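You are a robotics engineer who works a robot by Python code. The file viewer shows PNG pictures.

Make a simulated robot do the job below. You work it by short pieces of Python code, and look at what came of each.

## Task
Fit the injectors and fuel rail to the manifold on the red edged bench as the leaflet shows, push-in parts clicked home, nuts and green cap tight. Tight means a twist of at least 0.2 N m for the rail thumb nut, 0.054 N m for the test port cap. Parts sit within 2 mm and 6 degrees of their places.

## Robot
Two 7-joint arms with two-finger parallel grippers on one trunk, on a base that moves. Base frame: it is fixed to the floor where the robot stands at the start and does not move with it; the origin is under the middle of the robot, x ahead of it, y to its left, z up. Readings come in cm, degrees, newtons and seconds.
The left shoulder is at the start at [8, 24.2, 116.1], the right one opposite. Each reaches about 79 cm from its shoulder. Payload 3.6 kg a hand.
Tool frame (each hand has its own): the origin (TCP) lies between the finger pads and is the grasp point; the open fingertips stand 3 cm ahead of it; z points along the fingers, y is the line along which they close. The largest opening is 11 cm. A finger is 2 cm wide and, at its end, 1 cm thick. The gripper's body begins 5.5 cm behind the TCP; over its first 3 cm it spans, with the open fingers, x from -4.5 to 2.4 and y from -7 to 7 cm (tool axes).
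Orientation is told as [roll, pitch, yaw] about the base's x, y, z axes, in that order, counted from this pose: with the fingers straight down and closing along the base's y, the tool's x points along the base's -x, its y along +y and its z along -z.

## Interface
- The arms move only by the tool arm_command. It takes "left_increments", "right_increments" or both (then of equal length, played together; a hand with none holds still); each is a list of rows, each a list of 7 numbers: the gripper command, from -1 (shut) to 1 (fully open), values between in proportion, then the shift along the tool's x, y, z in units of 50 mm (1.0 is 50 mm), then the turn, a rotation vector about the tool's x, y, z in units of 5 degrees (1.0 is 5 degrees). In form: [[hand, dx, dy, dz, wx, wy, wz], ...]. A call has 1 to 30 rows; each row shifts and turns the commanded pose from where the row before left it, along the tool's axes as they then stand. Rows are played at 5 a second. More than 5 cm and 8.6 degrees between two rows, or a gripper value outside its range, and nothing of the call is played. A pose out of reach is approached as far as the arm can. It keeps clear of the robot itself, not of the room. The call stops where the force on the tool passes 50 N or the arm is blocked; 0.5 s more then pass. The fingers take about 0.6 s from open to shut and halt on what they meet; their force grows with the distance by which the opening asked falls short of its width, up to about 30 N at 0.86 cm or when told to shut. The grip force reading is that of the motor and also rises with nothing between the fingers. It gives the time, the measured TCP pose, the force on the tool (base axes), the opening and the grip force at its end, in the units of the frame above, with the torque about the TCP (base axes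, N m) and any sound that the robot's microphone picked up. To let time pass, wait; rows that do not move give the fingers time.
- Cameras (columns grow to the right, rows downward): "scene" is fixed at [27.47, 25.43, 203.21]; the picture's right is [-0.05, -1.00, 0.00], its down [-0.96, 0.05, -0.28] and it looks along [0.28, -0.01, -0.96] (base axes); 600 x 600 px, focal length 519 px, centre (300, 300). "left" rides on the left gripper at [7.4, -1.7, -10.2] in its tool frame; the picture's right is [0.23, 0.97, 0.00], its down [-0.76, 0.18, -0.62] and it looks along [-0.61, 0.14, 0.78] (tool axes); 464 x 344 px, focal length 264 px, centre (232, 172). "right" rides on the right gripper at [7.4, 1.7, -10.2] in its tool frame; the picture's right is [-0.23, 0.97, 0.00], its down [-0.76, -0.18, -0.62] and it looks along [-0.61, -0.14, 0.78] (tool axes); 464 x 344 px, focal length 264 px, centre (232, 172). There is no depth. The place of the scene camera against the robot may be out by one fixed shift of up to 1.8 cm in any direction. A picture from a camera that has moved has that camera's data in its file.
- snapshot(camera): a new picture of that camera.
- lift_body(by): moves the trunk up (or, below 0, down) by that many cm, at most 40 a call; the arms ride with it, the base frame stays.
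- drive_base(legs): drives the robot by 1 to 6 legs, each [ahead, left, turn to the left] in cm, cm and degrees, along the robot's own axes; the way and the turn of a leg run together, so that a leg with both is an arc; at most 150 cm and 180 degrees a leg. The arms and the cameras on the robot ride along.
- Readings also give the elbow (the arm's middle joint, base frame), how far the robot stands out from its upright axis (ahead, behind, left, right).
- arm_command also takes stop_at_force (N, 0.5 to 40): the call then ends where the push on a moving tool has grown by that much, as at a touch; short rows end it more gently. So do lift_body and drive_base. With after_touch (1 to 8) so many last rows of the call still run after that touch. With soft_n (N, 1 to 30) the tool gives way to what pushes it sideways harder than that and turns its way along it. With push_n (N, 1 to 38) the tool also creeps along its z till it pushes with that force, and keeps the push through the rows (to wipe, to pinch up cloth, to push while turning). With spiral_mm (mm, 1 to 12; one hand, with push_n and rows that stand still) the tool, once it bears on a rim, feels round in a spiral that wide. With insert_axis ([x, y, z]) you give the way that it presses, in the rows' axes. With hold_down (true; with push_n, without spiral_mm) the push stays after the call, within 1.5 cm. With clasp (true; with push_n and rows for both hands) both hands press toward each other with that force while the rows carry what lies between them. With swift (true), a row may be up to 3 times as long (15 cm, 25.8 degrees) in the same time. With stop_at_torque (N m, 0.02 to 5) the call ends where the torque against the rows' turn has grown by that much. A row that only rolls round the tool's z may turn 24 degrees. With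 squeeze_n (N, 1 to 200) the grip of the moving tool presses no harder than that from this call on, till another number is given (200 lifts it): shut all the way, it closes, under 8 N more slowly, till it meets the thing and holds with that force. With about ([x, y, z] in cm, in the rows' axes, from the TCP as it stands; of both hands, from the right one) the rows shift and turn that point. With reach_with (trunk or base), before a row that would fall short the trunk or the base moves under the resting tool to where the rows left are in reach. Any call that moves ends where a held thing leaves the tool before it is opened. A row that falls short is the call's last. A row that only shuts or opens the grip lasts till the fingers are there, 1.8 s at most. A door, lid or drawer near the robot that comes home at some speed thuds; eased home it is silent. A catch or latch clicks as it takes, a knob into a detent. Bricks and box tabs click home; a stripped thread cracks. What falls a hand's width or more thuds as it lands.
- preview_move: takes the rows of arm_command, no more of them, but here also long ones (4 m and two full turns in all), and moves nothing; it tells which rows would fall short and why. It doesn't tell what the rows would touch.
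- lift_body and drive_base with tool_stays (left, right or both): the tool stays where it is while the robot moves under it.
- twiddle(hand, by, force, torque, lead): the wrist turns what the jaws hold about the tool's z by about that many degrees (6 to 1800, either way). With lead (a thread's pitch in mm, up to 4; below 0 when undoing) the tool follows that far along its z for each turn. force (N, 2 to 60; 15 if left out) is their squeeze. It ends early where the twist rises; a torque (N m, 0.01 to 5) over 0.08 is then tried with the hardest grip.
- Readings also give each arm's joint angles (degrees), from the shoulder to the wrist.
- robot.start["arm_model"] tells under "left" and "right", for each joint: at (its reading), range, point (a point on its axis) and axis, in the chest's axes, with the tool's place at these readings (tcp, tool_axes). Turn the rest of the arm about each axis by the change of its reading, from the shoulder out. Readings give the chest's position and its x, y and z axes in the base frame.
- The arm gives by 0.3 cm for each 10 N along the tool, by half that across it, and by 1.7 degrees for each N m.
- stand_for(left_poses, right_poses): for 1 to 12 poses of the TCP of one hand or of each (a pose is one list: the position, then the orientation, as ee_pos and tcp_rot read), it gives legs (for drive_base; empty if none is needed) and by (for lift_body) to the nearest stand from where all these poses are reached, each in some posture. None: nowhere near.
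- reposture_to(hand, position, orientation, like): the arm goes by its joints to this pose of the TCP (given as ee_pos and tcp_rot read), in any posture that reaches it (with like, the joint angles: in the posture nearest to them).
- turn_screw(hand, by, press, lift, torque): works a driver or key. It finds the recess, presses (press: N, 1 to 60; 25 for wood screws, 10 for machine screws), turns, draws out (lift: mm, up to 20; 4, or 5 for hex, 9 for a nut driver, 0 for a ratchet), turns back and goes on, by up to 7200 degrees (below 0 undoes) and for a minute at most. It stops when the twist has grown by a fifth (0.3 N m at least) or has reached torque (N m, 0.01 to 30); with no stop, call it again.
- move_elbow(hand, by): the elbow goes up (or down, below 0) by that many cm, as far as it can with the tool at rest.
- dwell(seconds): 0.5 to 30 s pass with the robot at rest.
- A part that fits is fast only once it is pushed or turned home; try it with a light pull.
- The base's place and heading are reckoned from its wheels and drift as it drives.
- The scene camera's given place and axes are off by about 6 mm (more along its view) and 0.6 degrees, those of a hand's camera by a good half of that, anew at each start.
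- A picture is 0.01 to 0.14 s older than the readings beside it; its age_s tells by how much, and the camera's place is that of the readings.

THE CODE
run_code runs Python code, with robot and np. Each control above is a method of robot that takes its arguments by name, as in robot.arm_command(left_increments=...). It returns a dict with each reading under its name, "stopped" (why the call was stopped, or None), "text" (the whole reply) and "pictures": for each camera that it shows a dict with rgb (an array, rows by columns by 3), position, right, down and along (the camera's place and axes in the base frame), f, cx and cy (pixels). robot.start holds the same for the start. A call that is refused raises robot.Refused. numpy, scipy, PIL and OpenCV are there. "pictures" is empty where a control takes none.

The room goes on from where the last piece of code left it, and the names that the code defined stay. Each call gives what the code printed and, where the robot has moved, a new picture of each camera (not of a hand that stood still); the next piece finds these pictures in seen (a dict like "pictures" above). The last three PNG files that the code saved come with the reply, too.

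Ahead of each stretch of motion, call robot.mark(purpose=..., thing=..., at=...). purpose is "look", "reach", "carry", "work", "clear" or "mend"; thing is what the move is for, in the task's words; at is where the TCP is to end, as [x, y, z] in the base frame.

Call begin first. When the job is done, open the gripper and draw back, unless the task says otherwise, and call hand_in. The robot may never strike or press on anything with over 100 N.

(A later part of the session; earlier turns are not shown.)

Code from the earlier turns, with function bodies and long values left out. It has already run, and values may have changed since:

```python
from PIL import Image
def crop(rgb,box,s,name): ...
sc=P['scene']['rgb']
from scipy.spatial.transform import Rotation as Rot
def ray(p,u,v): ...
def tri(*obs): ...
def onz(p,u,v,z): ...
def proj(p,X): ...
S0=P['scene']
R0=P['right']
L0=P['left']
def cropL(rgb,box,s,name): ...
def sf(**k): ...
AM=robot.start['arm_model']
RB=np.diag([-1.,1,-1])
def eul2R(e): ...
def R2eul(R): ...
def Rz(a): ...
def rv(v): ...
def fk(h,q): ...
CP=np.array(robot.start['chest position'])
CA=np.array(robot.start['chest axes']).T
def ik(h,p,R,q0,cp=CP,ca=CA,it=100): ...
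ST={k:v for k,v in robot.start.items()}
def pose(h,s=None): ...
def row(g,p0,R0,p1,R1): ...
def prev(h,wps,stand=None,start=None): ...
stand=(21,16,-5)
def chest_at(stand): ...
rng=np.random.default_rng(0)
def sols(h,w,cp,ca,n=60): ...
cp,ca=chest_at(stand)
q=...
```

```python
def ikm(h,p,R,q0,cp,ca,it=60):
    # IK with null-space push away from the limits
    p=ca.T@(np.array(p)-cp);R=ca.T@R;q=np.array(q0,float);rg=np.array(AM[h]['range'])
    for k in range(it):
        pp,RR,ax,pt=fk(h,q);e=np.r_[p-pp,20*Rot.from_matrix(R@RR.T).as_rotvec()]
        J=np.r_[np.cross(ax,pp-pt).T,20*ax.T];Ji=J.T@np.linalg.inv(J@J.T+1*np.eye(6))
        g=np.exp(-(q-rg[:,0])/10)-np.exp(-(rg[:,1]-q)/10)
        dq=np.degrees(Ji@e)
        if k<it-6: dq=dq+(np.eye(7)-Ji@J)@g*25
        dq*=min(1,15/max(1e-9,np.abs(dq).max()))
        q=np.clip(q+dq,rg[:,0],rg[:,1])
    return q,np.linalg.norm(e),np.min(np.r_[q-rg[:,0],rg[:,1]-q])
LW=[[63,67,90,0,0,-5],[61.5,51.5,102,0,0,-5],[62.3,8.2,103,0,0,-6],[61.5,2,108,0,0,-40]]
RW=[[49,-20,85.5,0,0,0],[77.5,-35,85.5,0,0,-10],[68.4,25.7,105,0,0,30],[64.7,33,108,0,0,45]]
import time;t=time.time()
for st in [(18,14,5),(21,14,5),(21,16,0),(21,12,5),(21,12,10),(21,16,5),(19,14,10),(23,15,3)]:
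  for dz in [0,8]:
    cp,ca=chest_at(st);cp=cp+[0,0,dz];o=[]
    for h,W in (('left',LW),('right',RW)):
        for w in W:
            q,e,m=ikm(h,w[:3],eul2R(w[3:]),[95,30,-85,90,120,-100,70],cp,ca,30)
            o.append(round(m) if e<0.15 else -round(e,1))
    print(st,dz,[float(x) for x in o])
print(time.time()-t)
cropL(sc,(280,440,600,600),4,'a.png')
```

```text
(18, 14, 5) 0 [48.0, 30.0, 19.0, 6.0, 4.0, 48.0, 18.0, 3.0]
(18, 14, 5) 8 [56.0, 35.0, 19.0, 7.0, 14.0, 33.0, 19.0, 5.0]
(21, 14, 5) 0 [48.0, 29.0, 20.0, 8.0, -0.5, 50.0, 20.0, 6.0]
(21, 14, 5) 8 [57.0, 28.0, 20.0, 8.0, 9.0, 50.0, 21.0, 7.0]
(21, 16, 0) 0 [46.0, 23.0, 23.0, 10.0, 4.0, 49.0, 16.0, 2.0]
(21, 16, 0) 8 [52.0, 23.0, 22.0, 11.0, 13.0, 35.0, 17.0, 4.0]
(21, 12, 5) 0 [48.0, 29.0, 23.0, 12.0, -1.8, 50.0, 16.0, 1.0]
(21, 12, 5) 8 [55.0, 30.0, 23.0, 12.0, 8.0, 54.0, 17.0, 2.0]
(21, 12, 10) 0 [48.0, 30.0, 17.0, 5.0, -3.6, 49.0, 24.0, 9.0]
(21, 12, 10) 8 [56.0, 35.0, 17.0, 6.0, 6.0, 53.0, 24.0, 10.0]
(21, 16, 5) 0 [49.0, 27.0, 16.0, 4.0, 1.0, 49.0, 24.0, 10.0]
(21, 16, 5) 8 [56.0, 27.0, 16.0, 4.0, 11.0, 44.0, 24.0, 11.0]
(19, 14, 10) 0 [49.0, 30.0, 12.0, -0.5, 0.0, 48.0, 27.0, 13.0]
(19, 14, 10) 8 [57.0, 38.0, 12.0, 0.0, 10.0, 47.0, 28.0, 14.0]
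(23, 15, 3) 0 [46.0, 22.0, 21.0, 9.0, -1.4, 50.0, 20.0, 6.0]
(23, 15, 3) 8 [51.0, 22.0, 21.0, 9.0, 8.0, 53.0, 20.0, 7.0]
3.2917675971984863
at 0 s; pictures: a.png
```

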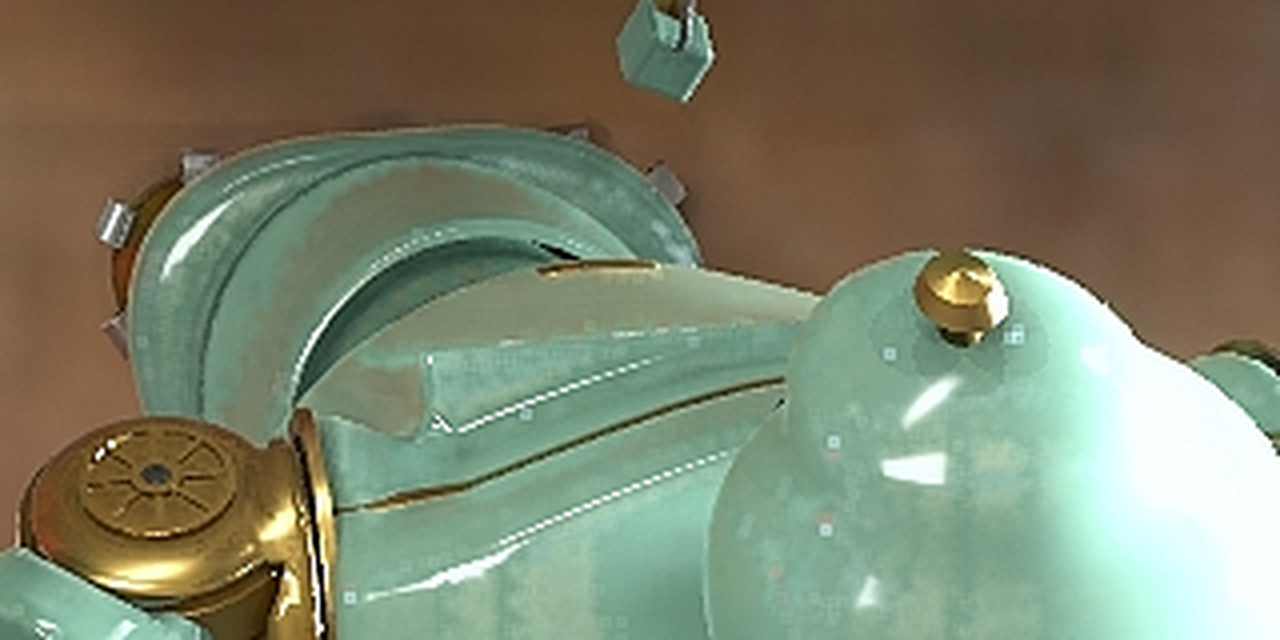

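```python
def upd(r):
    for k,v in r.items():
        if k!='pictures': ST[k]=v
    return r
robot.mark(purpose='reach',thing='injectors on the red edged bench',at=[45,53,121])
r=upd(robot.lift_body(by=8));print(r['text'])
CP=np.array(r['chest position']);CA=np.array(r['chest axes']).T
best=[]
for st in [(21,14.5,4),(22,14.5,4),(23,14.5,4)]:
    cp,ca=chest_at(st);o=[]
    for h,W in (('left',LW),('right',RW)):
        for w in W:
            q,e,m=ikm(h,w[:3],eul2R(w[3:]),[95,30,-85,90,120,-100,70],cp,ca,30)
            o.append(round(m) if e<0.15 else -round(e,1))
    print(st,[float(x) for x in o])
r=upd(robot.drive_base(legs=[[22,13.7,4]]));print(r['text'])
```

```text
clock: 1.5
left_ee_pos: [26.76, 36.75, 120.78]
left_tcp_rot: [0.0, -0.1, 0.0]
left_wrist_force: [-0.3, -0.4, 0.3]
left_wrist_torque: [0.0, -0.01, -0.04]
left_grip_width: 11.0
left_grip_force: 0.0
left_joint angles: [26.6, 141.8, -12.1, 133.6, 160.8, -82.7, 42.9]
left_elbow: [-0.36, 44.07, 147.6]
right_ee_pos: [34.8, 3.66, 123.14]
right_tcp_rot: [-0.1, 0.3, 0.1]
right_wrist_force: [-0.7, 0.2, 1.6]
right_wrist_torque: [0.06, 0.03, -0.03]
right_grip_width: 11.0
right_grip_force: 0.1
right_joint angles: [138.4, 5.9, -101.6, 97.1, 161.4, -96.9, 112.5]
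right_elbow: [28.91, -24.35, 145.05]
trunk travel left (down, up): [-35.8, 40.5]
robot x, y, heading: [0.04, -0.0, -0.1]
stands out: [40.4, 27.0, 51.4, 30.8]
chest position: [3.84, 0.02, 124.43]
chest axes: [[0.9948, -0.0001, -0.1017], [0.0, 1.0, -0.0003], [0.1017, 0.0003, 0.9948]]
(21, 14.5, 4) [56.0, 33.0, 20.0, 8.0, 13.0, 34.0, 18.0, 5.0]
(22, 14.5, 4) [56.0, 30.0, 20.0, 8.0, 12.0, 41.0, 19.0, 5.0]
(23, 14.5, 4) [56.0, 28.0, 20.0, 9.0, 11.0, 46.0, 20.0, 6.0]
clock: 4.4
left_ee_pos: [46.49, 52.38, 120.86]
left_tcp_rot: [-0.1, -0.1, 3.1]
left_wrist_force: [0.5, -0.2, -1.1]
left_wrist_torque: [0.01, 0.02, 0.03]
left_grip_width: 11.0
left_grip_force: 0.0
left_joint angles: [26.4, 141.8, -11.9, 133.4, 161.1, -82.9, 42.8]
left_elbow: [19.03, 57.97, 147.84]
right_ee_pos: [56.3, 19.68, 123.16]
right_tcp_rot: [-0.1, 0.1, 3.2]
right_wrist_force: [0.5, -0.4, 0.2]
right_wrist_torque: [0.0, 0.02, -0.01]
right_grip_width: 11.0
right_grip_force: 0.0
right_joint angles: [138.5, 6.0, -101.6, 97.1, 161.4, -96.9, 112.5]
right_elbow: [52.21, -8.78, 144.73]
trunk travel left (down, up): [-35.8, 40.6]
robot x, y, heading: [21.66, 14.27, 3.1]
stands out: [40.4, 30.1, 51.4, 30.8]
chest position: [25.56, 14.42, 124.4]
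chest axes: [[0.9932, 0.0562, -0.1017], [-0.0565, 0.9984, -0.0004], [0.1015, 0.0062, 0.9948]]
at 4 s; pictures: scene, right, left
```

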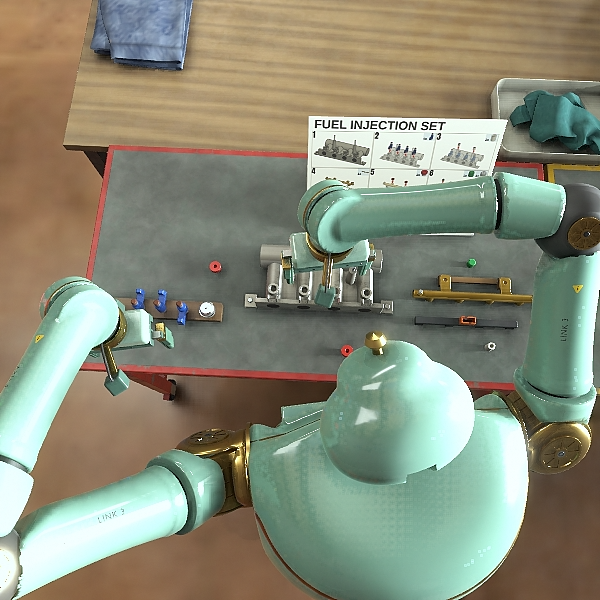

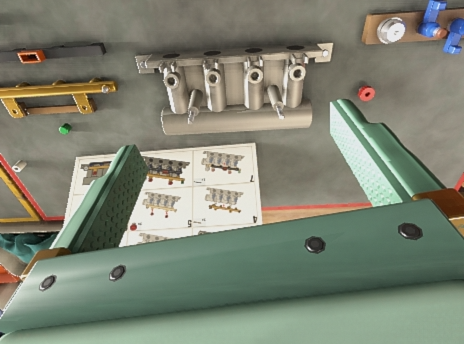

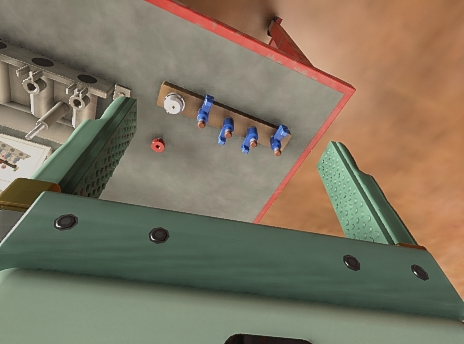

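```python
PIC={}
def keep(name,cam,r=None):
    p=dict((r or robot.snapshot(camera=cam))['pictures'][cam])
    if cam!='scene': p['tcp'],p['R']=pose(cam)
    p['cam']=cam;PIC[name]=p;return p
R1=keep('R1','right');L1=keep('L1','left')
for p in (R1,L1): print({a:b for a,b in p.items() if a!='rgb'})
from PIL import ImageDraw
def view(p,box,s,name,pts=(),grid=True,lines=()):
    im=Image.fromarray(p['rgb']).crop(box);im=im.resize((int(im.width*s),int(im.height*s)),Image.BICUBIC);d=ImageDraw.Draw(im)
    f=lambda u,v:((u-box[0])*s,(v-box[1])*s)
    if grid:
        for u in range((box[0]+9)//10*10,box[2],10):
            d.line([f(u,box[1]),(f(u,box[1])[0],6)],fill=(255,255,0));d.text((f(u,0)[0]+2,6),str(u),fill=(255,255,0))
        for v in range((box[1]+9)//10*10,box[3],10):
            d.line([f(box[0],v),(6,f(0,v)[1])],fill=(255,255,0));d.text((8,f(0,v)[1]-5),str(v),fill=(255,255,0))
    for uv in pts:
        x,y=f(*uv);d.line([x-5,y,x+5,y],fill=(255,0,255));d.line([x,y-5,x,y+5],fill=(255,0,255))
    for L in lines:
        d.line([f(*uv) for uv in L],fill=(255,0,255))
    im.save(name)
view(R1,(130,30,340,140),6,'a.png')
view(L1,(140,70,300,170),8,'b.png')
im=Image.fromarray(R1['rgb']).crop((60,135,270,250)).rotate(180).resize((1260,690),Image.LANCZOS);im.save('c.png')
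```

```text
{'position': array([ 48.86,  21.01, 133.51]), 'right': array([ 0.17,  0.98, -0.  ]), 'down': array([ 0.77, -0.14,  0.62]), 'along': array([ 0.61, -0.11, -0.78]), 'f': 263.8, 'cx': 232.0, 'cy': 172.0, 'age_s': 0.032, 'tcp': array([ 56.3 ,  19.68, 123.16]), 'R': array([[-1.  , -0.06, -0.  ],
       [-0.06,  1.  , -0.  ],
       [ 0.  , -0.  , -1.  ]]), 'cam': 'right'}
{'position': array([ 39.18,  50.23, 131.19]), 'right': array([-0.28,  0.96, -0.  ]), 'down': array([0.75, 0.22, 0.62]), 'along': array([ 0.6 ,  0.17, -0.78]), 'f': 263.8, 'cx': 232.0, 'cy': 172.0, 'age_s': 0.03, 'tcp': array([ 46.49,  52.38, 120.86]), 'R': array([[-1.  , -0.05,  0.  ],
       [-0.05,  1.  , -0.  ],
       [-0.  , -0.  , -1.  ]]), 'cam': 'left'}
at 4 s; pictures: a.png, b.png, c.png
```

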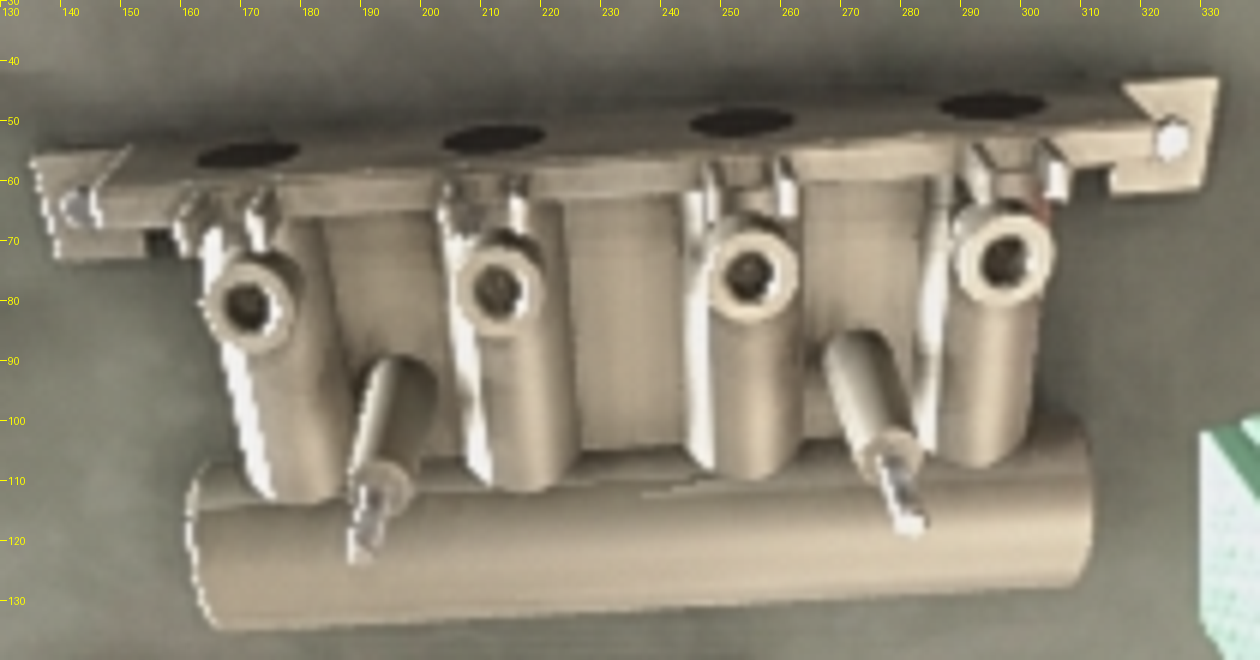

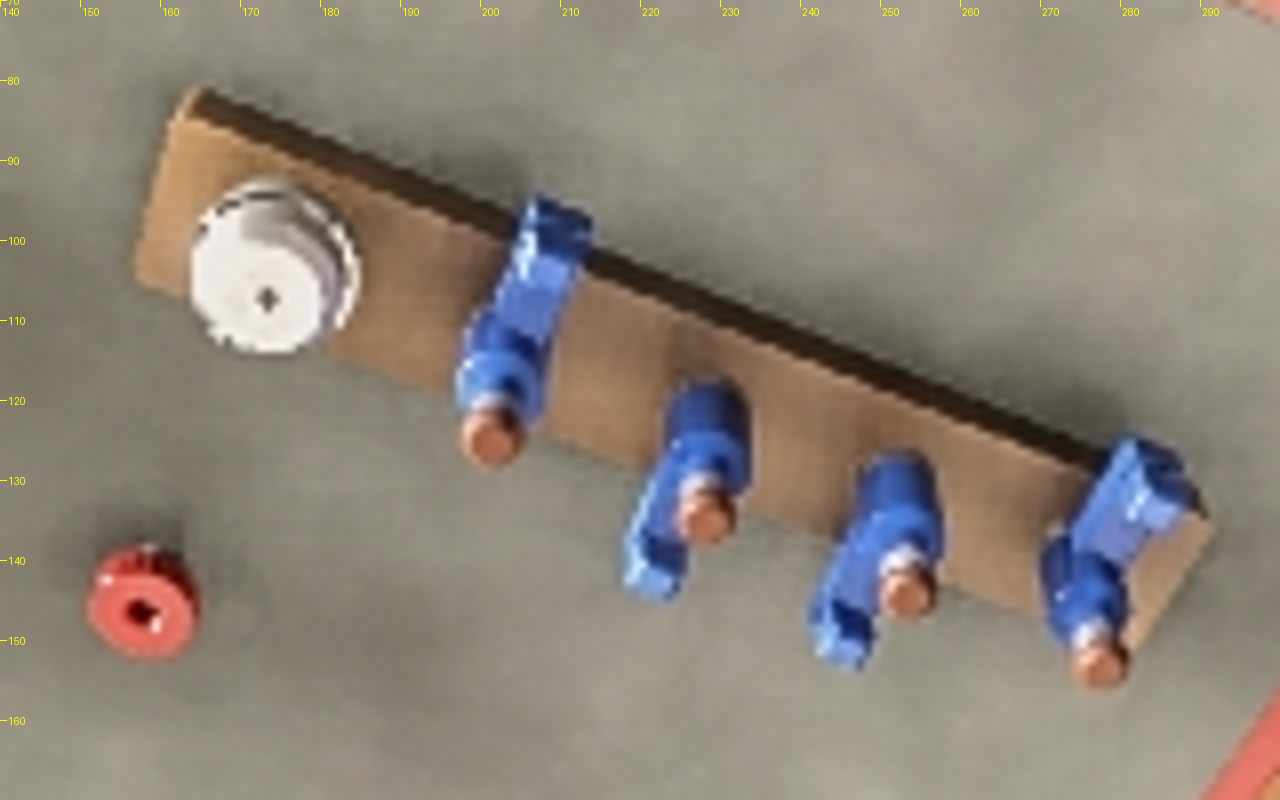

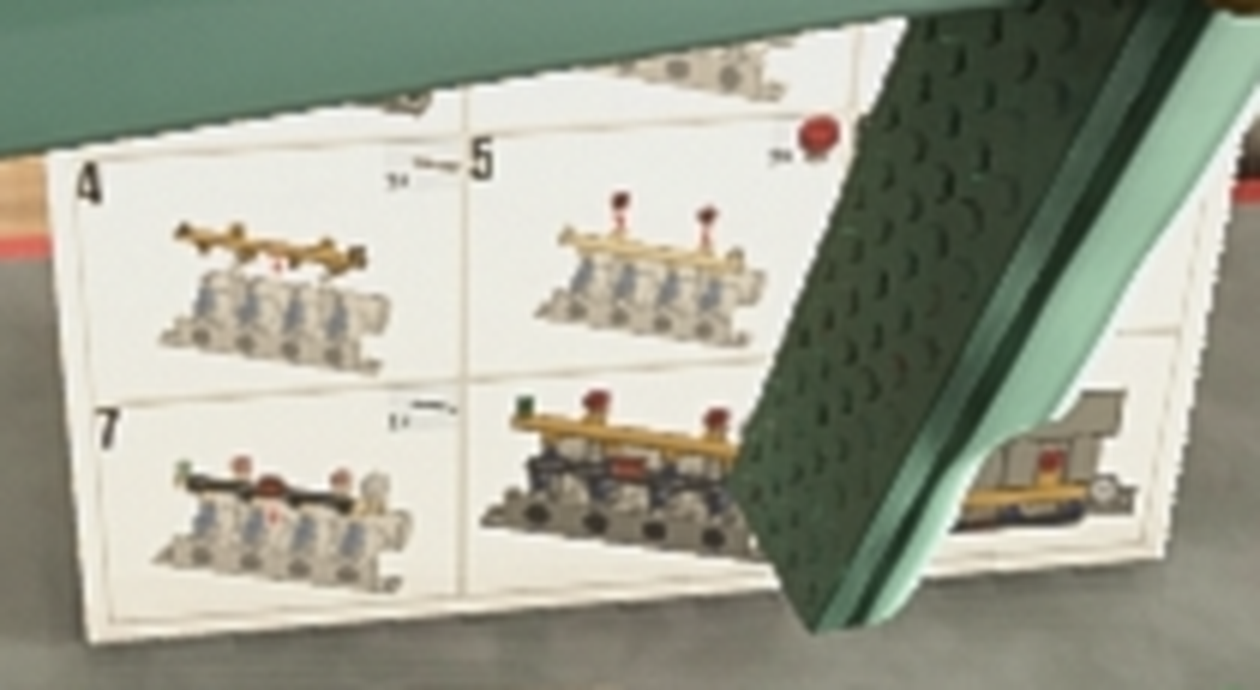

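```python
view(R1,(350,0,464,110),8,'a.png')
view(L1,(0,35,140,150),8,'b.png')
view(R1,(0,35,130,180),7,'c.png')
```

```text
at 4 s; pictures: a.png, b.png, c.png
```

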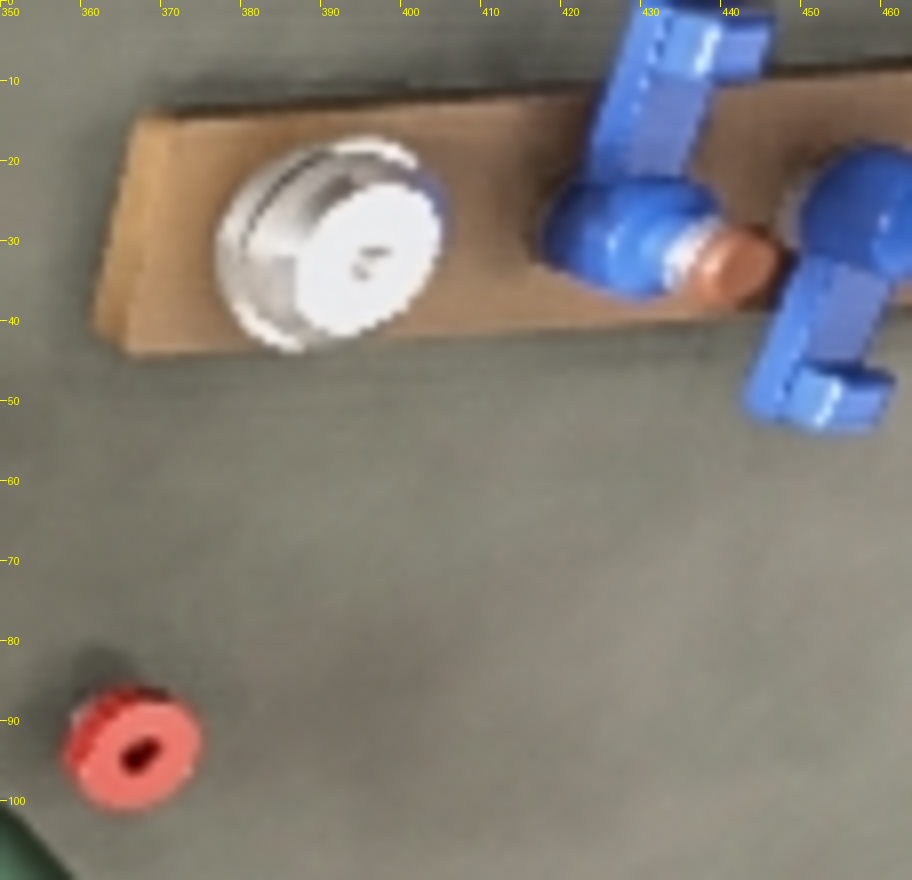

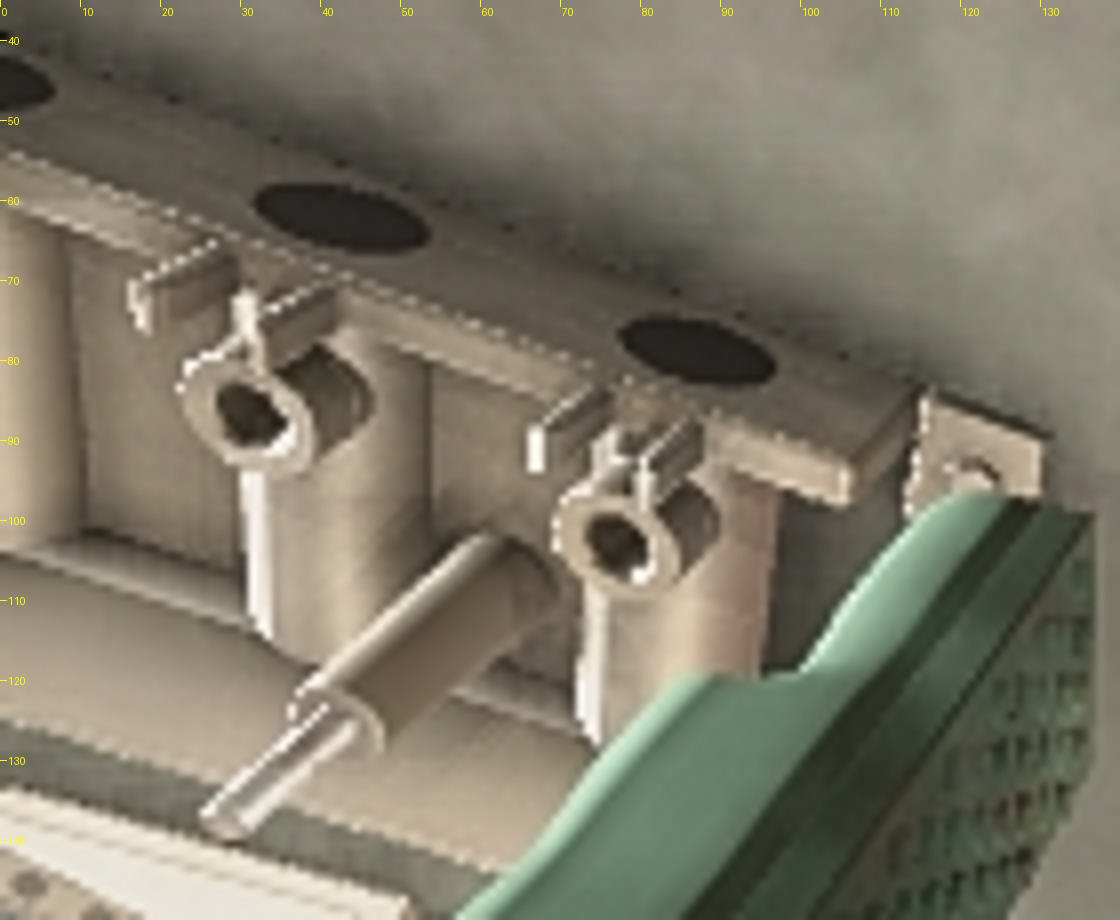

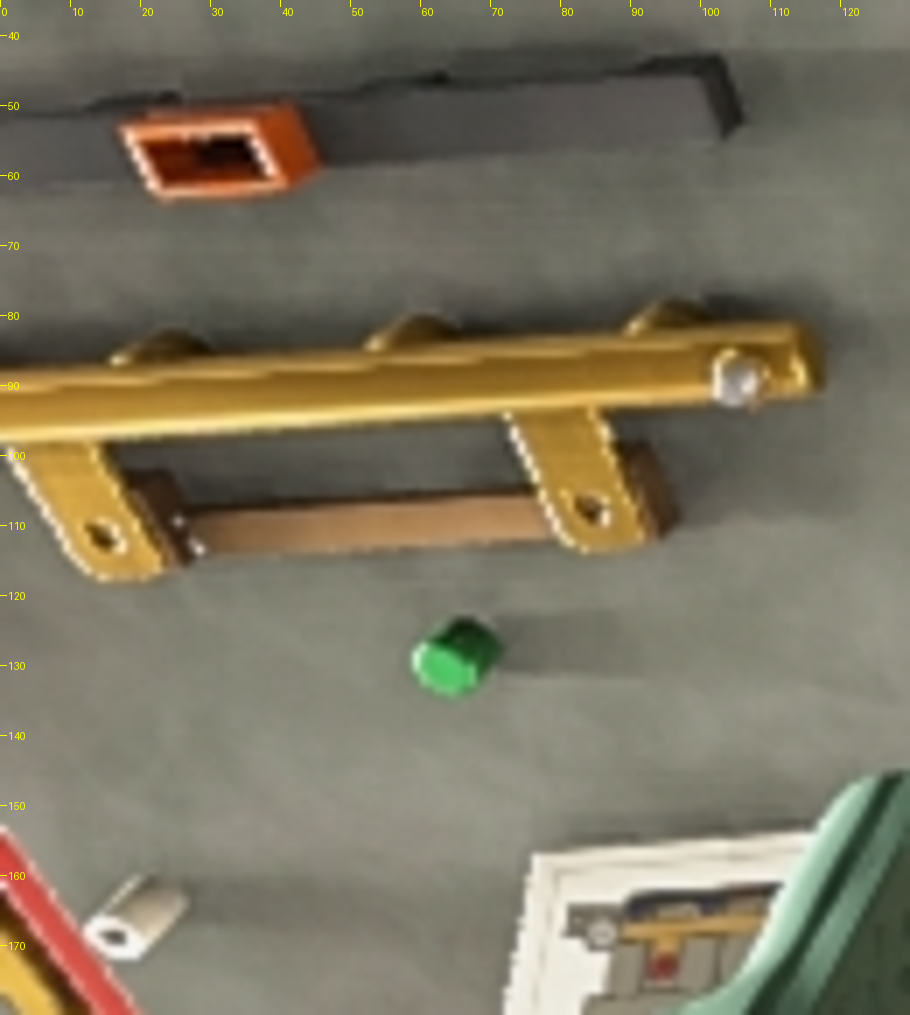

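```python
from scipy.optimize import least_squares
for n,p,c in (('S0',S0,'scene'),('R0',R0,'right'),('L0',L0,'left')):
    PIC[n]=dict(p);PIC[n]['cam']=c;PIC[n]['early']=True
OBS=[]
def ob(pic,box,s,sig=0.5,**k):
    for n,(x,y) in k.items():
        OBS[:]=[o for o in OBS if not (o[0]==pic and o[1]==n)]
        OBS.append((pic,n,box[0]+x/s,box[1]+y/s,sig))
ob('S0',(90,230),4,nutA=(1029,483),boltR=(1189,305),boltL=(640,281),p4=(1106,250),p3=(982,245),p2=(857,240),p1=(733,234),nutB=(501,146),h1=(732,302),h2=(854,309),h3=(976,315),h4=(1098,321),st1=(797,121),st2=(1060,131))
ob('S0',(100,280),10,i1=(105,205),i2=(335,216),i3=(560,226),i4=(787,238),reg=(1057,284))
ob('S0',(390,210),6,cap=(492,312),earL=(332,418),earR=(692,435),orange=(468,662),sp1=(609,817),sp2=(855,123),tport=(182,490),sock=(893,516))
ob('R0',(120,90),4,nutA=(752,101),boltR=(545,313),boltL=(1225,247),p4=(675,396),p3=(828,379),h4=(663,297),h3=(814,283),cap=(211,517),earL=(304,453),orange=(168,338),tport=(411,417))
ob('L0',(0,130),3,boltL=(569,244),boltR=(72,132),h2=(385,207))
ob('R1',(130,30),6,p4=(249,305),p3=(498,289),p2=(750,274),p1=(1004,258),boltR=(81,208),boltL=(1171,140),st2=(363,548),st1=(910,522),h4=(248,155),h3=(493,138),h2=(742,122),h1=(993,105),sh1=(890,461),sh2=(383,490))
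ob('R1',(350,0),8,nutB=(141,753),i4=(748,266),reg=(383,256))
ob('R1',(0,35),7,cap=(444,667),earL=(591,510),earR=(102,538),orange=(203,158),tport=(732,381),sp2=(114,937))
ob('L1',(140,70),8,i4=(492,440),i3=(706,517),i2=(909,592),i1=(1100,664),reg=(267,298),nutB=(143,612))
ob('L1',(0,35),8,p2=(248,415),p1=(616,543),h2=(342,218),h1=(697,350),st1=(224,821),sh1=(335,718))
CAL={'left':np.zeros(6),'right':np.zeros(6),'scene':np.zeros(6),'drift':np.zeros(3)}
PT={};PN={}
def cam(n,cal=None,pn=None):
    cal=cal or CAL;p=PIC[n];c=cal[p['cam']]
    C=np.array([p['right'],p['down'],p['along']]).T;o=np.array(p['position'],float)
    o=o+C@c[:3];C=C@rv(np.radians(c[3:]))
    e=(pn if pn is not None else PN).get(n)
    if e is not None:
        Q=rv(np.radians(e[3:]));t=p.get('tcp',o);o=Q@(o-t)+t+e[:3];C=Q@C
    if p.get('early'):
        d=cal['drift'];Q=Rz(d[2]);c0=np.array([21,14,0.]);o=Q@(o-c0)+c0+[d[0],d[1],0];C=Q@C
    return dict(position=o,right=C[:,0],down=C[:,1],along=C[:,2],f=p['f'],cx=p['cx'],cy=p['cy'],rgb=p['rgb'])
EXTRA=[]
def ba(verbose=True,show=None):
    names=sorted({o[1] for o in OBS if sum(1 for q in OBS if q[1]==o[1])>1})
    obs=[o for o in OBS if o[1] in names];pics=sorted({o[0] for o in obs if PIC[o[0]]['cam']!='scene'})
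    for n in names:
        PT[n]=tri(*[(cam(o[0]),o[2],o[3]) for o in obs if o[1]==n])[0]
    x0=np.r_[CAL['left'],CAL['right'],CAL['scene'],CAL['drift'],np.zeros(6*len(pics)),np.concatenate([PT[n] for n in names])]
    k=21+6*len(pics)
    sg=np.r_[[.25]*3,[.3]*3,[.25]*3,[.3]*3,[1.2]*3,[.6]*3,.5,.5,.5,([.03]*3+[.08]*3)*len(pics)]
    by={}
    for o in obs: by.setdefault(o[0],[]).append(o)
    idx={n:i for i,n in enumerate(names)}
    arr={pc:(np.array([idx[o[1]] for o in L]),np.array([o[2:4] for o in L]),np.array([o[4] for o in L])) for pc,L in by.items()}
    def un(x):
        return {'left':x[:6],'right':x[6:12],'scene':x[12:18],'drift':x[18:21]},{p:x[21+6*i:27+6*i] for i,p in enumerate(pics)},x[k:].reshape(-1,3)
    def f(x):
        cal,pn,X=un(x);r=[]
        for pc,(I,U,S) in arr.items(): r.append(((proj(cam(pc,cal,pn),X[I])-U)/S[:,None]).ravel())
        r.append(x[:k]/sg)
        D=dict(zip(names,X))
        for e in EXTRA: r.append(np.atleast_1d(e(D)))
        return np.concatenate(r)
    s=least_squares(f,x0,loss='soft_l1',f_scale=2,x_scale='jac')
    cal,pn,X=un(s.x);CAL.update(cal);PN.update(pn);PT.update(dict(zip(names,X)))
    cov=np.linalg.inv(s.jac.T@s.jac);sd=np.sqrt(np.diag(cov))
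    if verbose:
        print('left',CAL['left'],sd[:6]);print('right',CAL['right'],sd[6:12]);print('scene',CAL['scene'],'drift',CAL['drift'])
        for i,n in enumerate(names):
            if show is None or n in show: print(n,PT[n],sd[k+3*i:k+3*i+3])
        for o in obs:
            e=proj(cam(o[0]),PT[o[1]])-o[2:4]
            if np.abs(e).max()>2*o[4]: print(' res',o[0],o[1],e)
ba()
```

```text
left [-0.07 -0.01 -0.13  0.16  0.06 -0.18] [0.23 0.21 0.21 0.24 0.25 0.22]
right [ 0.09 -0.01  0.1   0.12 -0.19 -0.  ] [0.23 0.21 0.21 0.23 0.25 0.21]
scene [-0.19  0.16  0.21  0.25  0.16  0.57] drift [ 0.1   0.03 -0.27]
boltL [64.46 35.42 82.35] [0.32 0.28 0.56]
boltR [60.44  2.34 82.96] [0.31 0.43 0.55]
cap [ 70.18 -19.48  83.67] [0.41 0.64 0.63]
earL [ 66.08 -12.23  83.95] [0.37 0.56 0.6 ]
earR [ 64.37 -26.54  84.04] [0.39 0.72 0.68]
h1 [62.11 29.8  84.13] [0.3  0.28 0.56]
h2 [61.26 22.63 84.29] [0.29 0.3  0.53]
h3 [60.37 15.39 84.44] [0.29 0.33 0.54]
h4 [59.55  8.23 84.43] [0.3  0.38 0.55]
i1 [64.58 66.9  88.5 ] [0.52 0.49 0.95]
i2 [63.98 61.68 88.47] [0.49 0.4  0.91]
i3 [63.37 56.47 88.53] [0.44 0.33 0.82]
i4 [62.76 51.26 88.65] [0.32 0.29 0.55]
nutA [50.16 13.12 84.21] [0.3  0.34 0.6 ]
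nutB [73.25 43.5  83.58] [0.4  0.28 0.63]
orange [ 55.18 -15.31  86.09] [0.32 0.57 0.57]
p1 [65.34 29.41 87.58] [0.31 0.27 0.53]
p2 [64.46 22.22 87.71] [0.31 0.3  0.53]
p3 [63.58 15.03 87.81] [0.3  0.33 0.51]
p4 [62.73  7.89 88.05] [0.31 0.37 0.51]
reg [62.   45.59 86.28] [0.31 0.27 0.56]
sh1 [68.94 25.33 91.56] [0.34 0.28 0.5 ]
sp2 [ 77.23 -35.49  84.55] [0.51 0.85 0.73]
st1 [69.01 25.35 95.45] [0.32 0.27 0.45]
st2 [68.3  10.45 93.21] [0.56 0.42 1.1 ]
tport [62.61 -5.11 86.4 ] [0.33 0.48 0.55]
at 4 s; pictures: none, as the robot has not moved
```

```python
OBS[:]=[o for o in OBS if not(o[0]=='S0' and o[1] in('st2','st1'))]
def same_z(*ns,s=0.02):
    def f(D):
        z=np.array([D[n][2] for n in ns if n in D]);return (z-z.mean())/s if len(z)>1 else np.zeros(1)
    return f
def even(*ns,s=0.02):
    def f(D):
        X=np.array([D[n] for n in ns]);return (np.diff(X,2,axis=0)/s).ravel()
    return f
def above(a,b,s=0.02):
    return lambda D:(D[a][:2]-D[b][:2])/s if a in D and b in D else np.zeros(2)
EXTRA[:]=[same_z('p1','p2','p3','p4'),same_z('h1','h2','h3','h4'),same_z('i1','i2','i3','i4',s=.04),same_z('boltL','boltR',s=.05),same_z('nutA','nutB',s=.05),same_z('earL','earR',s=.05),same_z('st1','st2'),even('p1','p2','p3','p4'),even('h1','h2','h3','h4'),above('st1','sh1')]
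ba()
CP=np.array(ST['chest position']);CA=np.array(ST['chest axes']).T
def path(p,R,wps,g0,v=4.0,w=8.0,ease=True,blend=True):
    """wps: (pos,R,grip) ; returns list of (p,R,g) with rounded corners"""
    Ps=[p]+[np.array(x[0],float) for x in wps];Rs=[R]+[x[1] for x in wps];Gs=[g0]+[x[2] for x in wps]
    L=[max(np.linalg.norm(Ps[i+1]-Ps[i])/(wps[i][3] if len(wps[i])>3 else v),np.degrees(Rot.from_matrix(Rs[i].T@Rs[i+1]).magnitude())/w,1e-3) for i in range(len(wps))]
    T=np.r_[0,np.cumsum(L)];n=int(np.ceil(T[-1]+(1.0 if ease else 0)-1e-6));n=max(n,1)
    if ease and n>=3:
        wt=np.ones(n);wt[0]=wt[-1]=0.5
    else: wt=np.ones(n)
    ts=np.cumsum(wt)/wt.sum()*T[-1];out=[]
    for t in ts:
        i=min(np.searchsorted(T,t-1e-9)-1,len(L)-1);i=max(i,0);a=min(1,(t-T[i])/L[i])
        out.append((Ps[i]+a*(Ps[i+1]-Ps[i]),Rs[i]@rv(a*Rot.from_matrix(Rs[i].T@Rs[i+1]).as_rotvec()),Gs[i]+a*(Gs[i+1]-Gs[i])))
    return out
def torows(p,R,seq):
    rows=[]
    for p1,R1,g in seq: rows.append([float(x) for x in row(np.clip(g,-1,1),p,R,p1,R1)]);p,R=p1,R1
    return rows
G={'left':1.,'right':1.}
def gw(w): return 2*w/11-1
def Y(yaw,pitch=0,roll=0): return eul2R([roll,pitch,yaw])
KEYS=['ee_pos','tcp_rot','wrist_force','wrist_torque','grip_width','grip_force','joint angles']
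def rep(r,*hs):
    t=r['text'].split('\n');print('stopped:',r['stopped'])
    skip=('trunk travel','robot x','stands out','chest','left_','right_')
    print(' | '.join(l for l in t if not l.startswith(skip)))
    for h in hs: print(h,' '.join(f"{k}={r[h+'_'+k]}" for k in KEYS if h+'_'+k in r))
def go(left=None,right=None,v=4.0,w=8.0,ease=True,hold=0,dry=False,**kw):
    seqs={}
    for h,W in (('left',left),('right',right)):
        if W: seqs[h]=path(*pose(h),W,G[h],v,w,ease)
    n=max(len(s) for s in seqs.values())+hold
    R_={h:torows(*pose(h),s+[s[-1]]*(n-len(s))) for h,s in seqs.items()}
    if dry:
        print(n,robot.preview_move(**{h+'_increments':x[:30] for h,x in R_.items()})['text']);return
    assert n<=30,n
    r=upd(robot.arm_command(**{h+'_increments':x for h,x in R_.items()},**kw))
    for h in seqs: G[h]=seqs[h][-1][2]
    rep(r,*seqs);return r
for w_ in [[62.8,51.3,96,0,0,-6.9],[64.6,66.9,88,0,0,-6.9],[64,61.7,88,0,0,-186.9],[62.7,7.9,96,0,0,-6.9]]:
    for q0 in ([60,60,-40,110,110,-110,70],[95,30,-85,90,120,-100,70]):
        q0=list(q0)
        if w_[5]<-90:q0[6]-=180
        q,e,m=ikm('left',w_[:3],eul2R(w_[3:]),q0,CP,CA);print(w_,q.round(),round(e,2),round(m),(CA@fk('left',q)[3][3]+CP).round())
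go(right=[([49.5,-20.7,100],Y(-7),gw(4))],dry=True)
```

```text
left [-0.1   0.03 -0.12  0.08  0.18 -0.03] [0.23 0.21 0.21 0.23 0.25 0.2 ]
right [ 0.09 -0.07  0.07  0.13  0.05  0.1 ] [0.22 0.22 0.2  0.23 0.21 0.2 ]
scene [-0.6  -0.18  0.42  0.08  0.26  0.41] drift [ 0.09  0.17 -0.42]
boltL [64.29 35.57 82.73] [0.3  0.26 0.53]
boltR [60.48  2.54 82.76] [0.3  0.41 0.53]
cap [ 70.27 -19.33  83.37] [0.41 0.63 0.61]
earL [ 66.14 -12.05  83.7 ] [0.36 0.54 0.57]
earR [ 64.46 -26.42  83.69] [0.38 0.69 0.58]
h1 [62.01 30.03 84.4 ] [0.28 0.25 0.5 ]
h2 [61.19 22.85 84.4 ] [0.28 0.27 0.5 ]
h3 [60.36 15.66 84.4 ] [0.28 0.31 0.5 ]
h4 [59.54  8.48 84.4 ] [0.29 0.35 0.5 ]
i1 [64.39 66.82 89.02] [0.34 0.39 0.51]
i2 [63.77 61.64 89.02] [0.33 0.35 0.51]
i3 [63.19 56.5  89.02] [0.32 0.31 0.51]
i4 [62.62 51.34 89.02] [0.3  0.28 0.51]
nutA [50.2  13.41 84.04] [0.27 0.32 0.55]
nutB [73.01 43.63 84.03] [0.37 0.27 0.56]
orange [ 55.22 -15.15  85.82] [0.32 0.56 0.55]
p1 [65.2  29.62 87.87] [0.29 0.25 0.47]
p2 [64.38 22.45 87.87] [0.29 0.27 0.47]
p3 [63.56 15.28 87.87] [0.29 0.31 0.47]
p4 [62.75  8.11 87.87] [0.3  0.35 0.47]
reg [61.88 45.72 86.63] [0.29 0.26 0.52]
sh1 [68.83 25.55 91.73] [0.31 0.26 0.46]
sp2 [ 77.38 -35.43  84.11] [0.5  0.85 0.71]
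st1 [68.83 25.56 95.64] [0.31 0.26 0.42]
tport [62.63 -4.89 86.23] [0.33 0.47 0.54]
[62.8, 51.3, 96, 0, 0, -6.9] [  53.   62.  -53.  108.  109. -114.   67.] 0.0 36 [ 38.  66. 114.]
[62.8, 51.3, 96, 0, 0, -6.9] [ 80.  67. -88. 108. 109. -96.  61.] 0.0 36 [ 39.  67. 120.]
[64.6, 66.9, 88, 0, 0, -6.9] [  40.   61.  -40.   77.   98. -100.   27.] 0.0 64 [ 36.  66. 112.]
[64.6, 66.9, 88, 0, 0, -6.9] [ 68.  67. -83.  77. 107. -82.  23.] 0.0 57 [ 38.  67. 118.]
[64, 61.7, 88, 0, 0, -186.9] [  38.   60.  -40.   87.   97. -102. -142.] 0.0 30 [ 36.  65. 111.]
[64, 61.7, 88, 0, 0, -186.9] [  65.   67.  -81.   87.  103.  -83. -145.] 0.0 27 [ 37.  67. 117.]
[62.7, 7.9, 96, 0, 0, -6.9] [  78.   -3.  -86.   84.  108. -113.  112.] 0.0 20 [ 56.  36. 115.]
[62.7, 7.9, 96, 0, 0, -6.9] [  84.   -3.  -93.   84.  111. -104.  109.] 0.0 20 [ 57.  36. 118.]
13 right hand would fall short: row 8, 9, 10, 11, 12, 13 (row 8: joint 4 at its end (1 is at the shoulder); short by 0.7 cm and 0.0 degrees; the last pose is in reach with the trunk moved by 5.0 cm; with reach_with the robot looks for a place from which the rows are in reach)
at 4 s; pictures: scene
```

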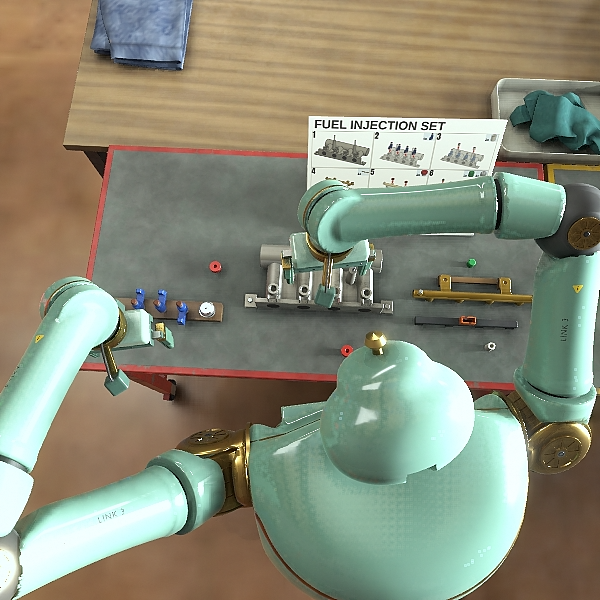

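```python
YAW=-6.6
robot.mark(purpose='reach',thing='near spacer',at=[54,-20.5,97])
go(right=[([60,1,109],Y(-2),gw(7))])
R2=keep('R2','right')
go(right=[([58,-11,102],Y(-5),gw(5)),([54,-20.5,97],Y(YAW),gw(4))])
R3=keep('R3','right')
robot.mark(purpose='reach',thing='first injector',at=[61,51.5,99])
r=upd(robot.reposture_to(hand='left',position=[61,51.5,99],orientation=[0,0,YAW],like=[55,60,-53,110,110,-114,67]));rep(r,'left')
L2=keep('L2','left')
view(R2,(0,0,464,260),2.8,'a.png')
view(R3,(0,0,464,260),2.8,'b.png')
view(L2,(0,0,464,260),2.8,'c.png')
```

```text
stopped: None
clock: 6.3 | right joints allow a turn about the tool's z of: [90.0, -330.0]
right ee_pos=[59.95, 1.1, 109.04] tcp_rot=[0.2, -0.2, -1.8] wrist_force=[-0.6, 0.2, -0.4] wrist_torque=[-0.01, 0.0, -0.01] grip_width=7.0 grip_force=0.0 joint angles=[126.0, 39.0, -116.3, 124.9, 130.7, -85.6, 107.9]
stopped: None
clock: 8.6 | right joints allow a turn about the tool's z of: [80.0, -250.0]
right ee_pos=[53.64, -20.78, 97.31] tcp_rot=[0.1, 0.4, -7.0] wrist_force=[0.1, 0.2, -0.9] wrist_torque=[-0.02, -0.01, -0.04] grip_width=3.96 grip_force=0.2 joint angles=[115.7, 88.8, -127.7, 135.2, 105.2, -92.3, 85.3]
stopped: None
clock: 11.3
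left ee_pos=[60.97, 51.43, 98.91] tcp_rot=[0.0, 0.1, -6.4] wrist_force=[0.0, 1.0, -0.2] wrist_torque=[-0.01, -0.01, 0.02] grip_width=11.0 grip_force=0.0 joint angles=[55.9, 66.8, -53.7, 113.4, 115.1, -116.5, 70.4]
at 11 s; pictures: scene, right, left, a.png, b.png, c.png
```

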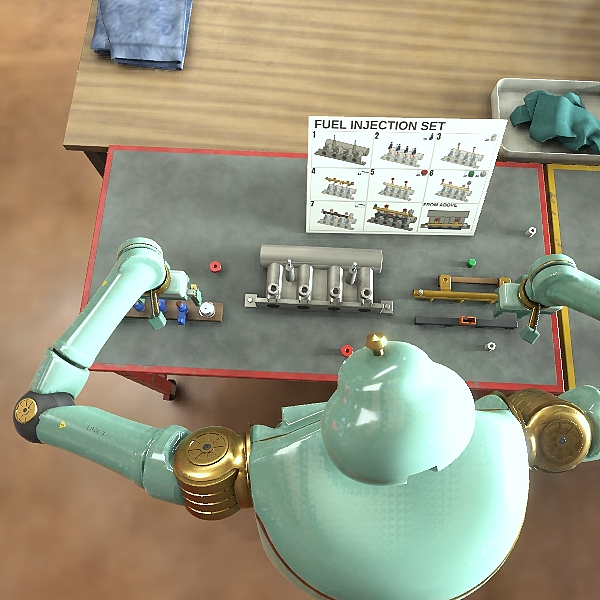

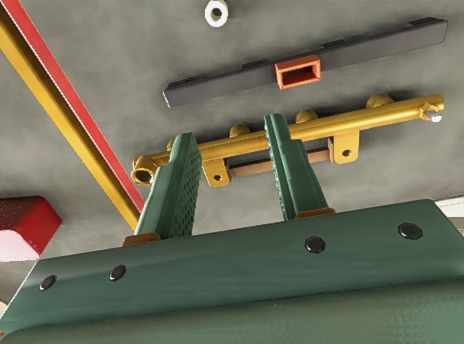

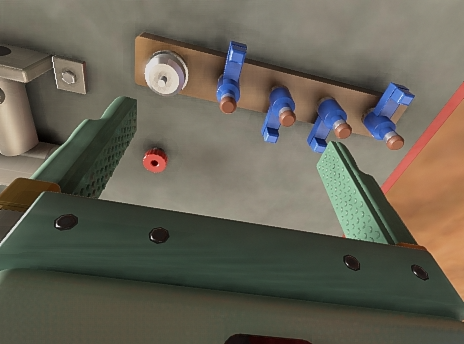

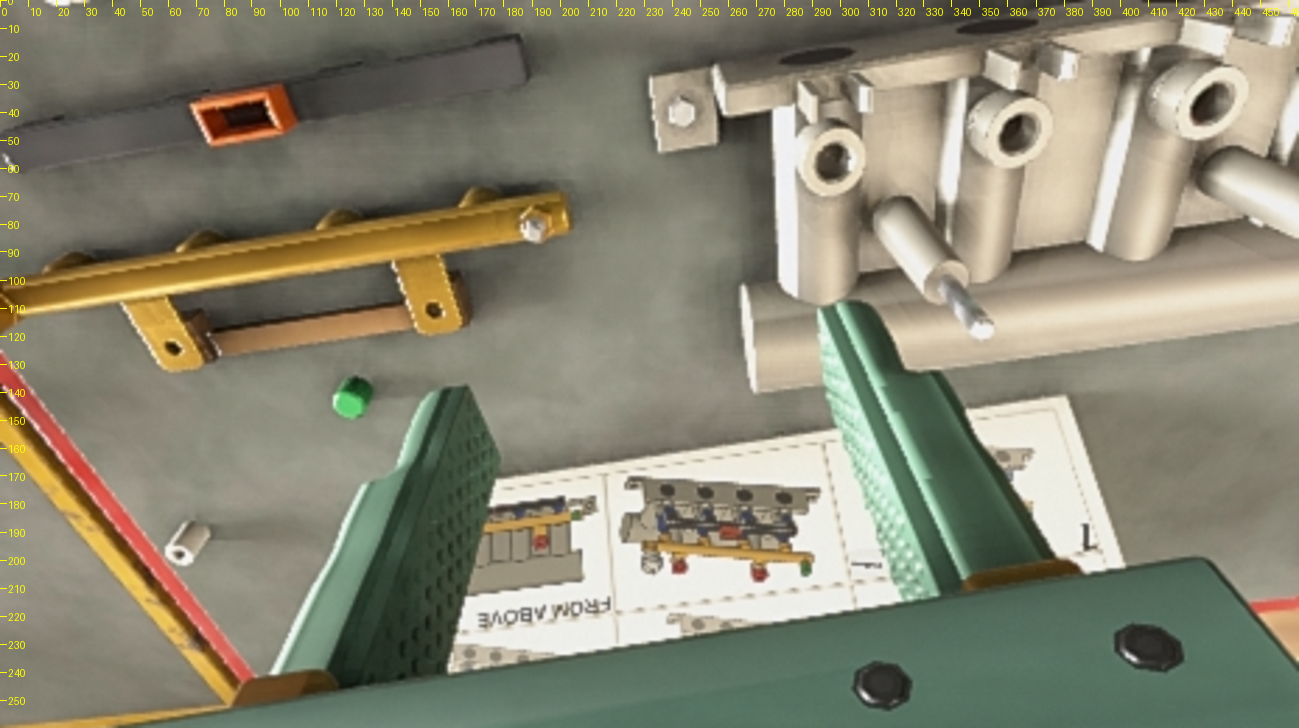

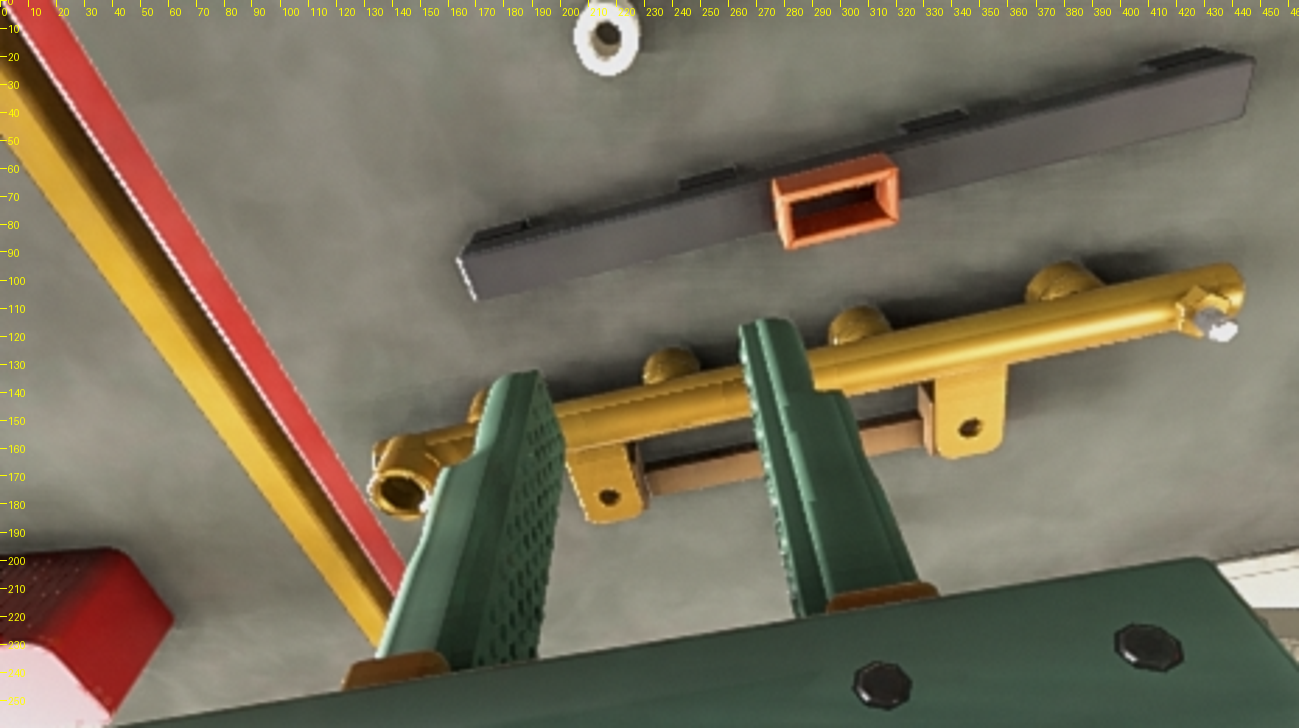

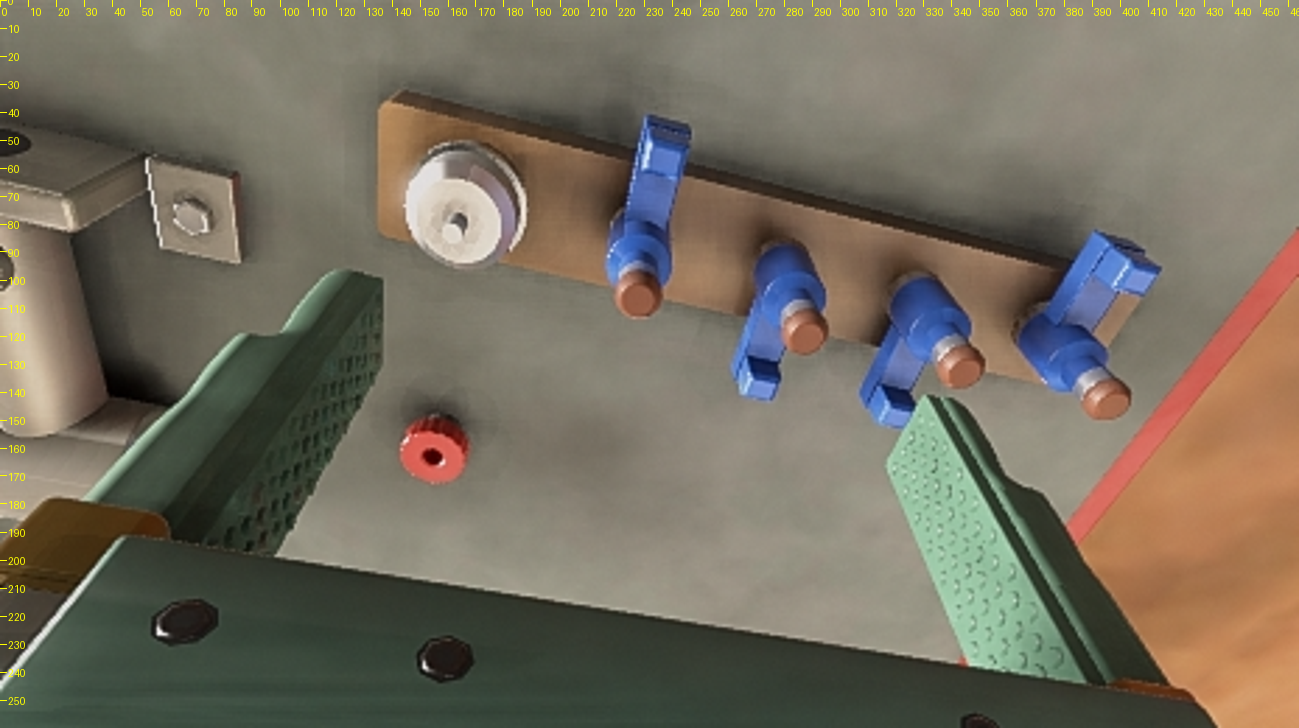

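```python
view(L2,(130,25,300,155),7,'a.png')
view(L2,(290,70,430,165),8,'b.png')
view(R2,(225,0,464,130),5.5,'c.png')
```

```text
at 11 s; pictures: a.png, b.png, c.png
```

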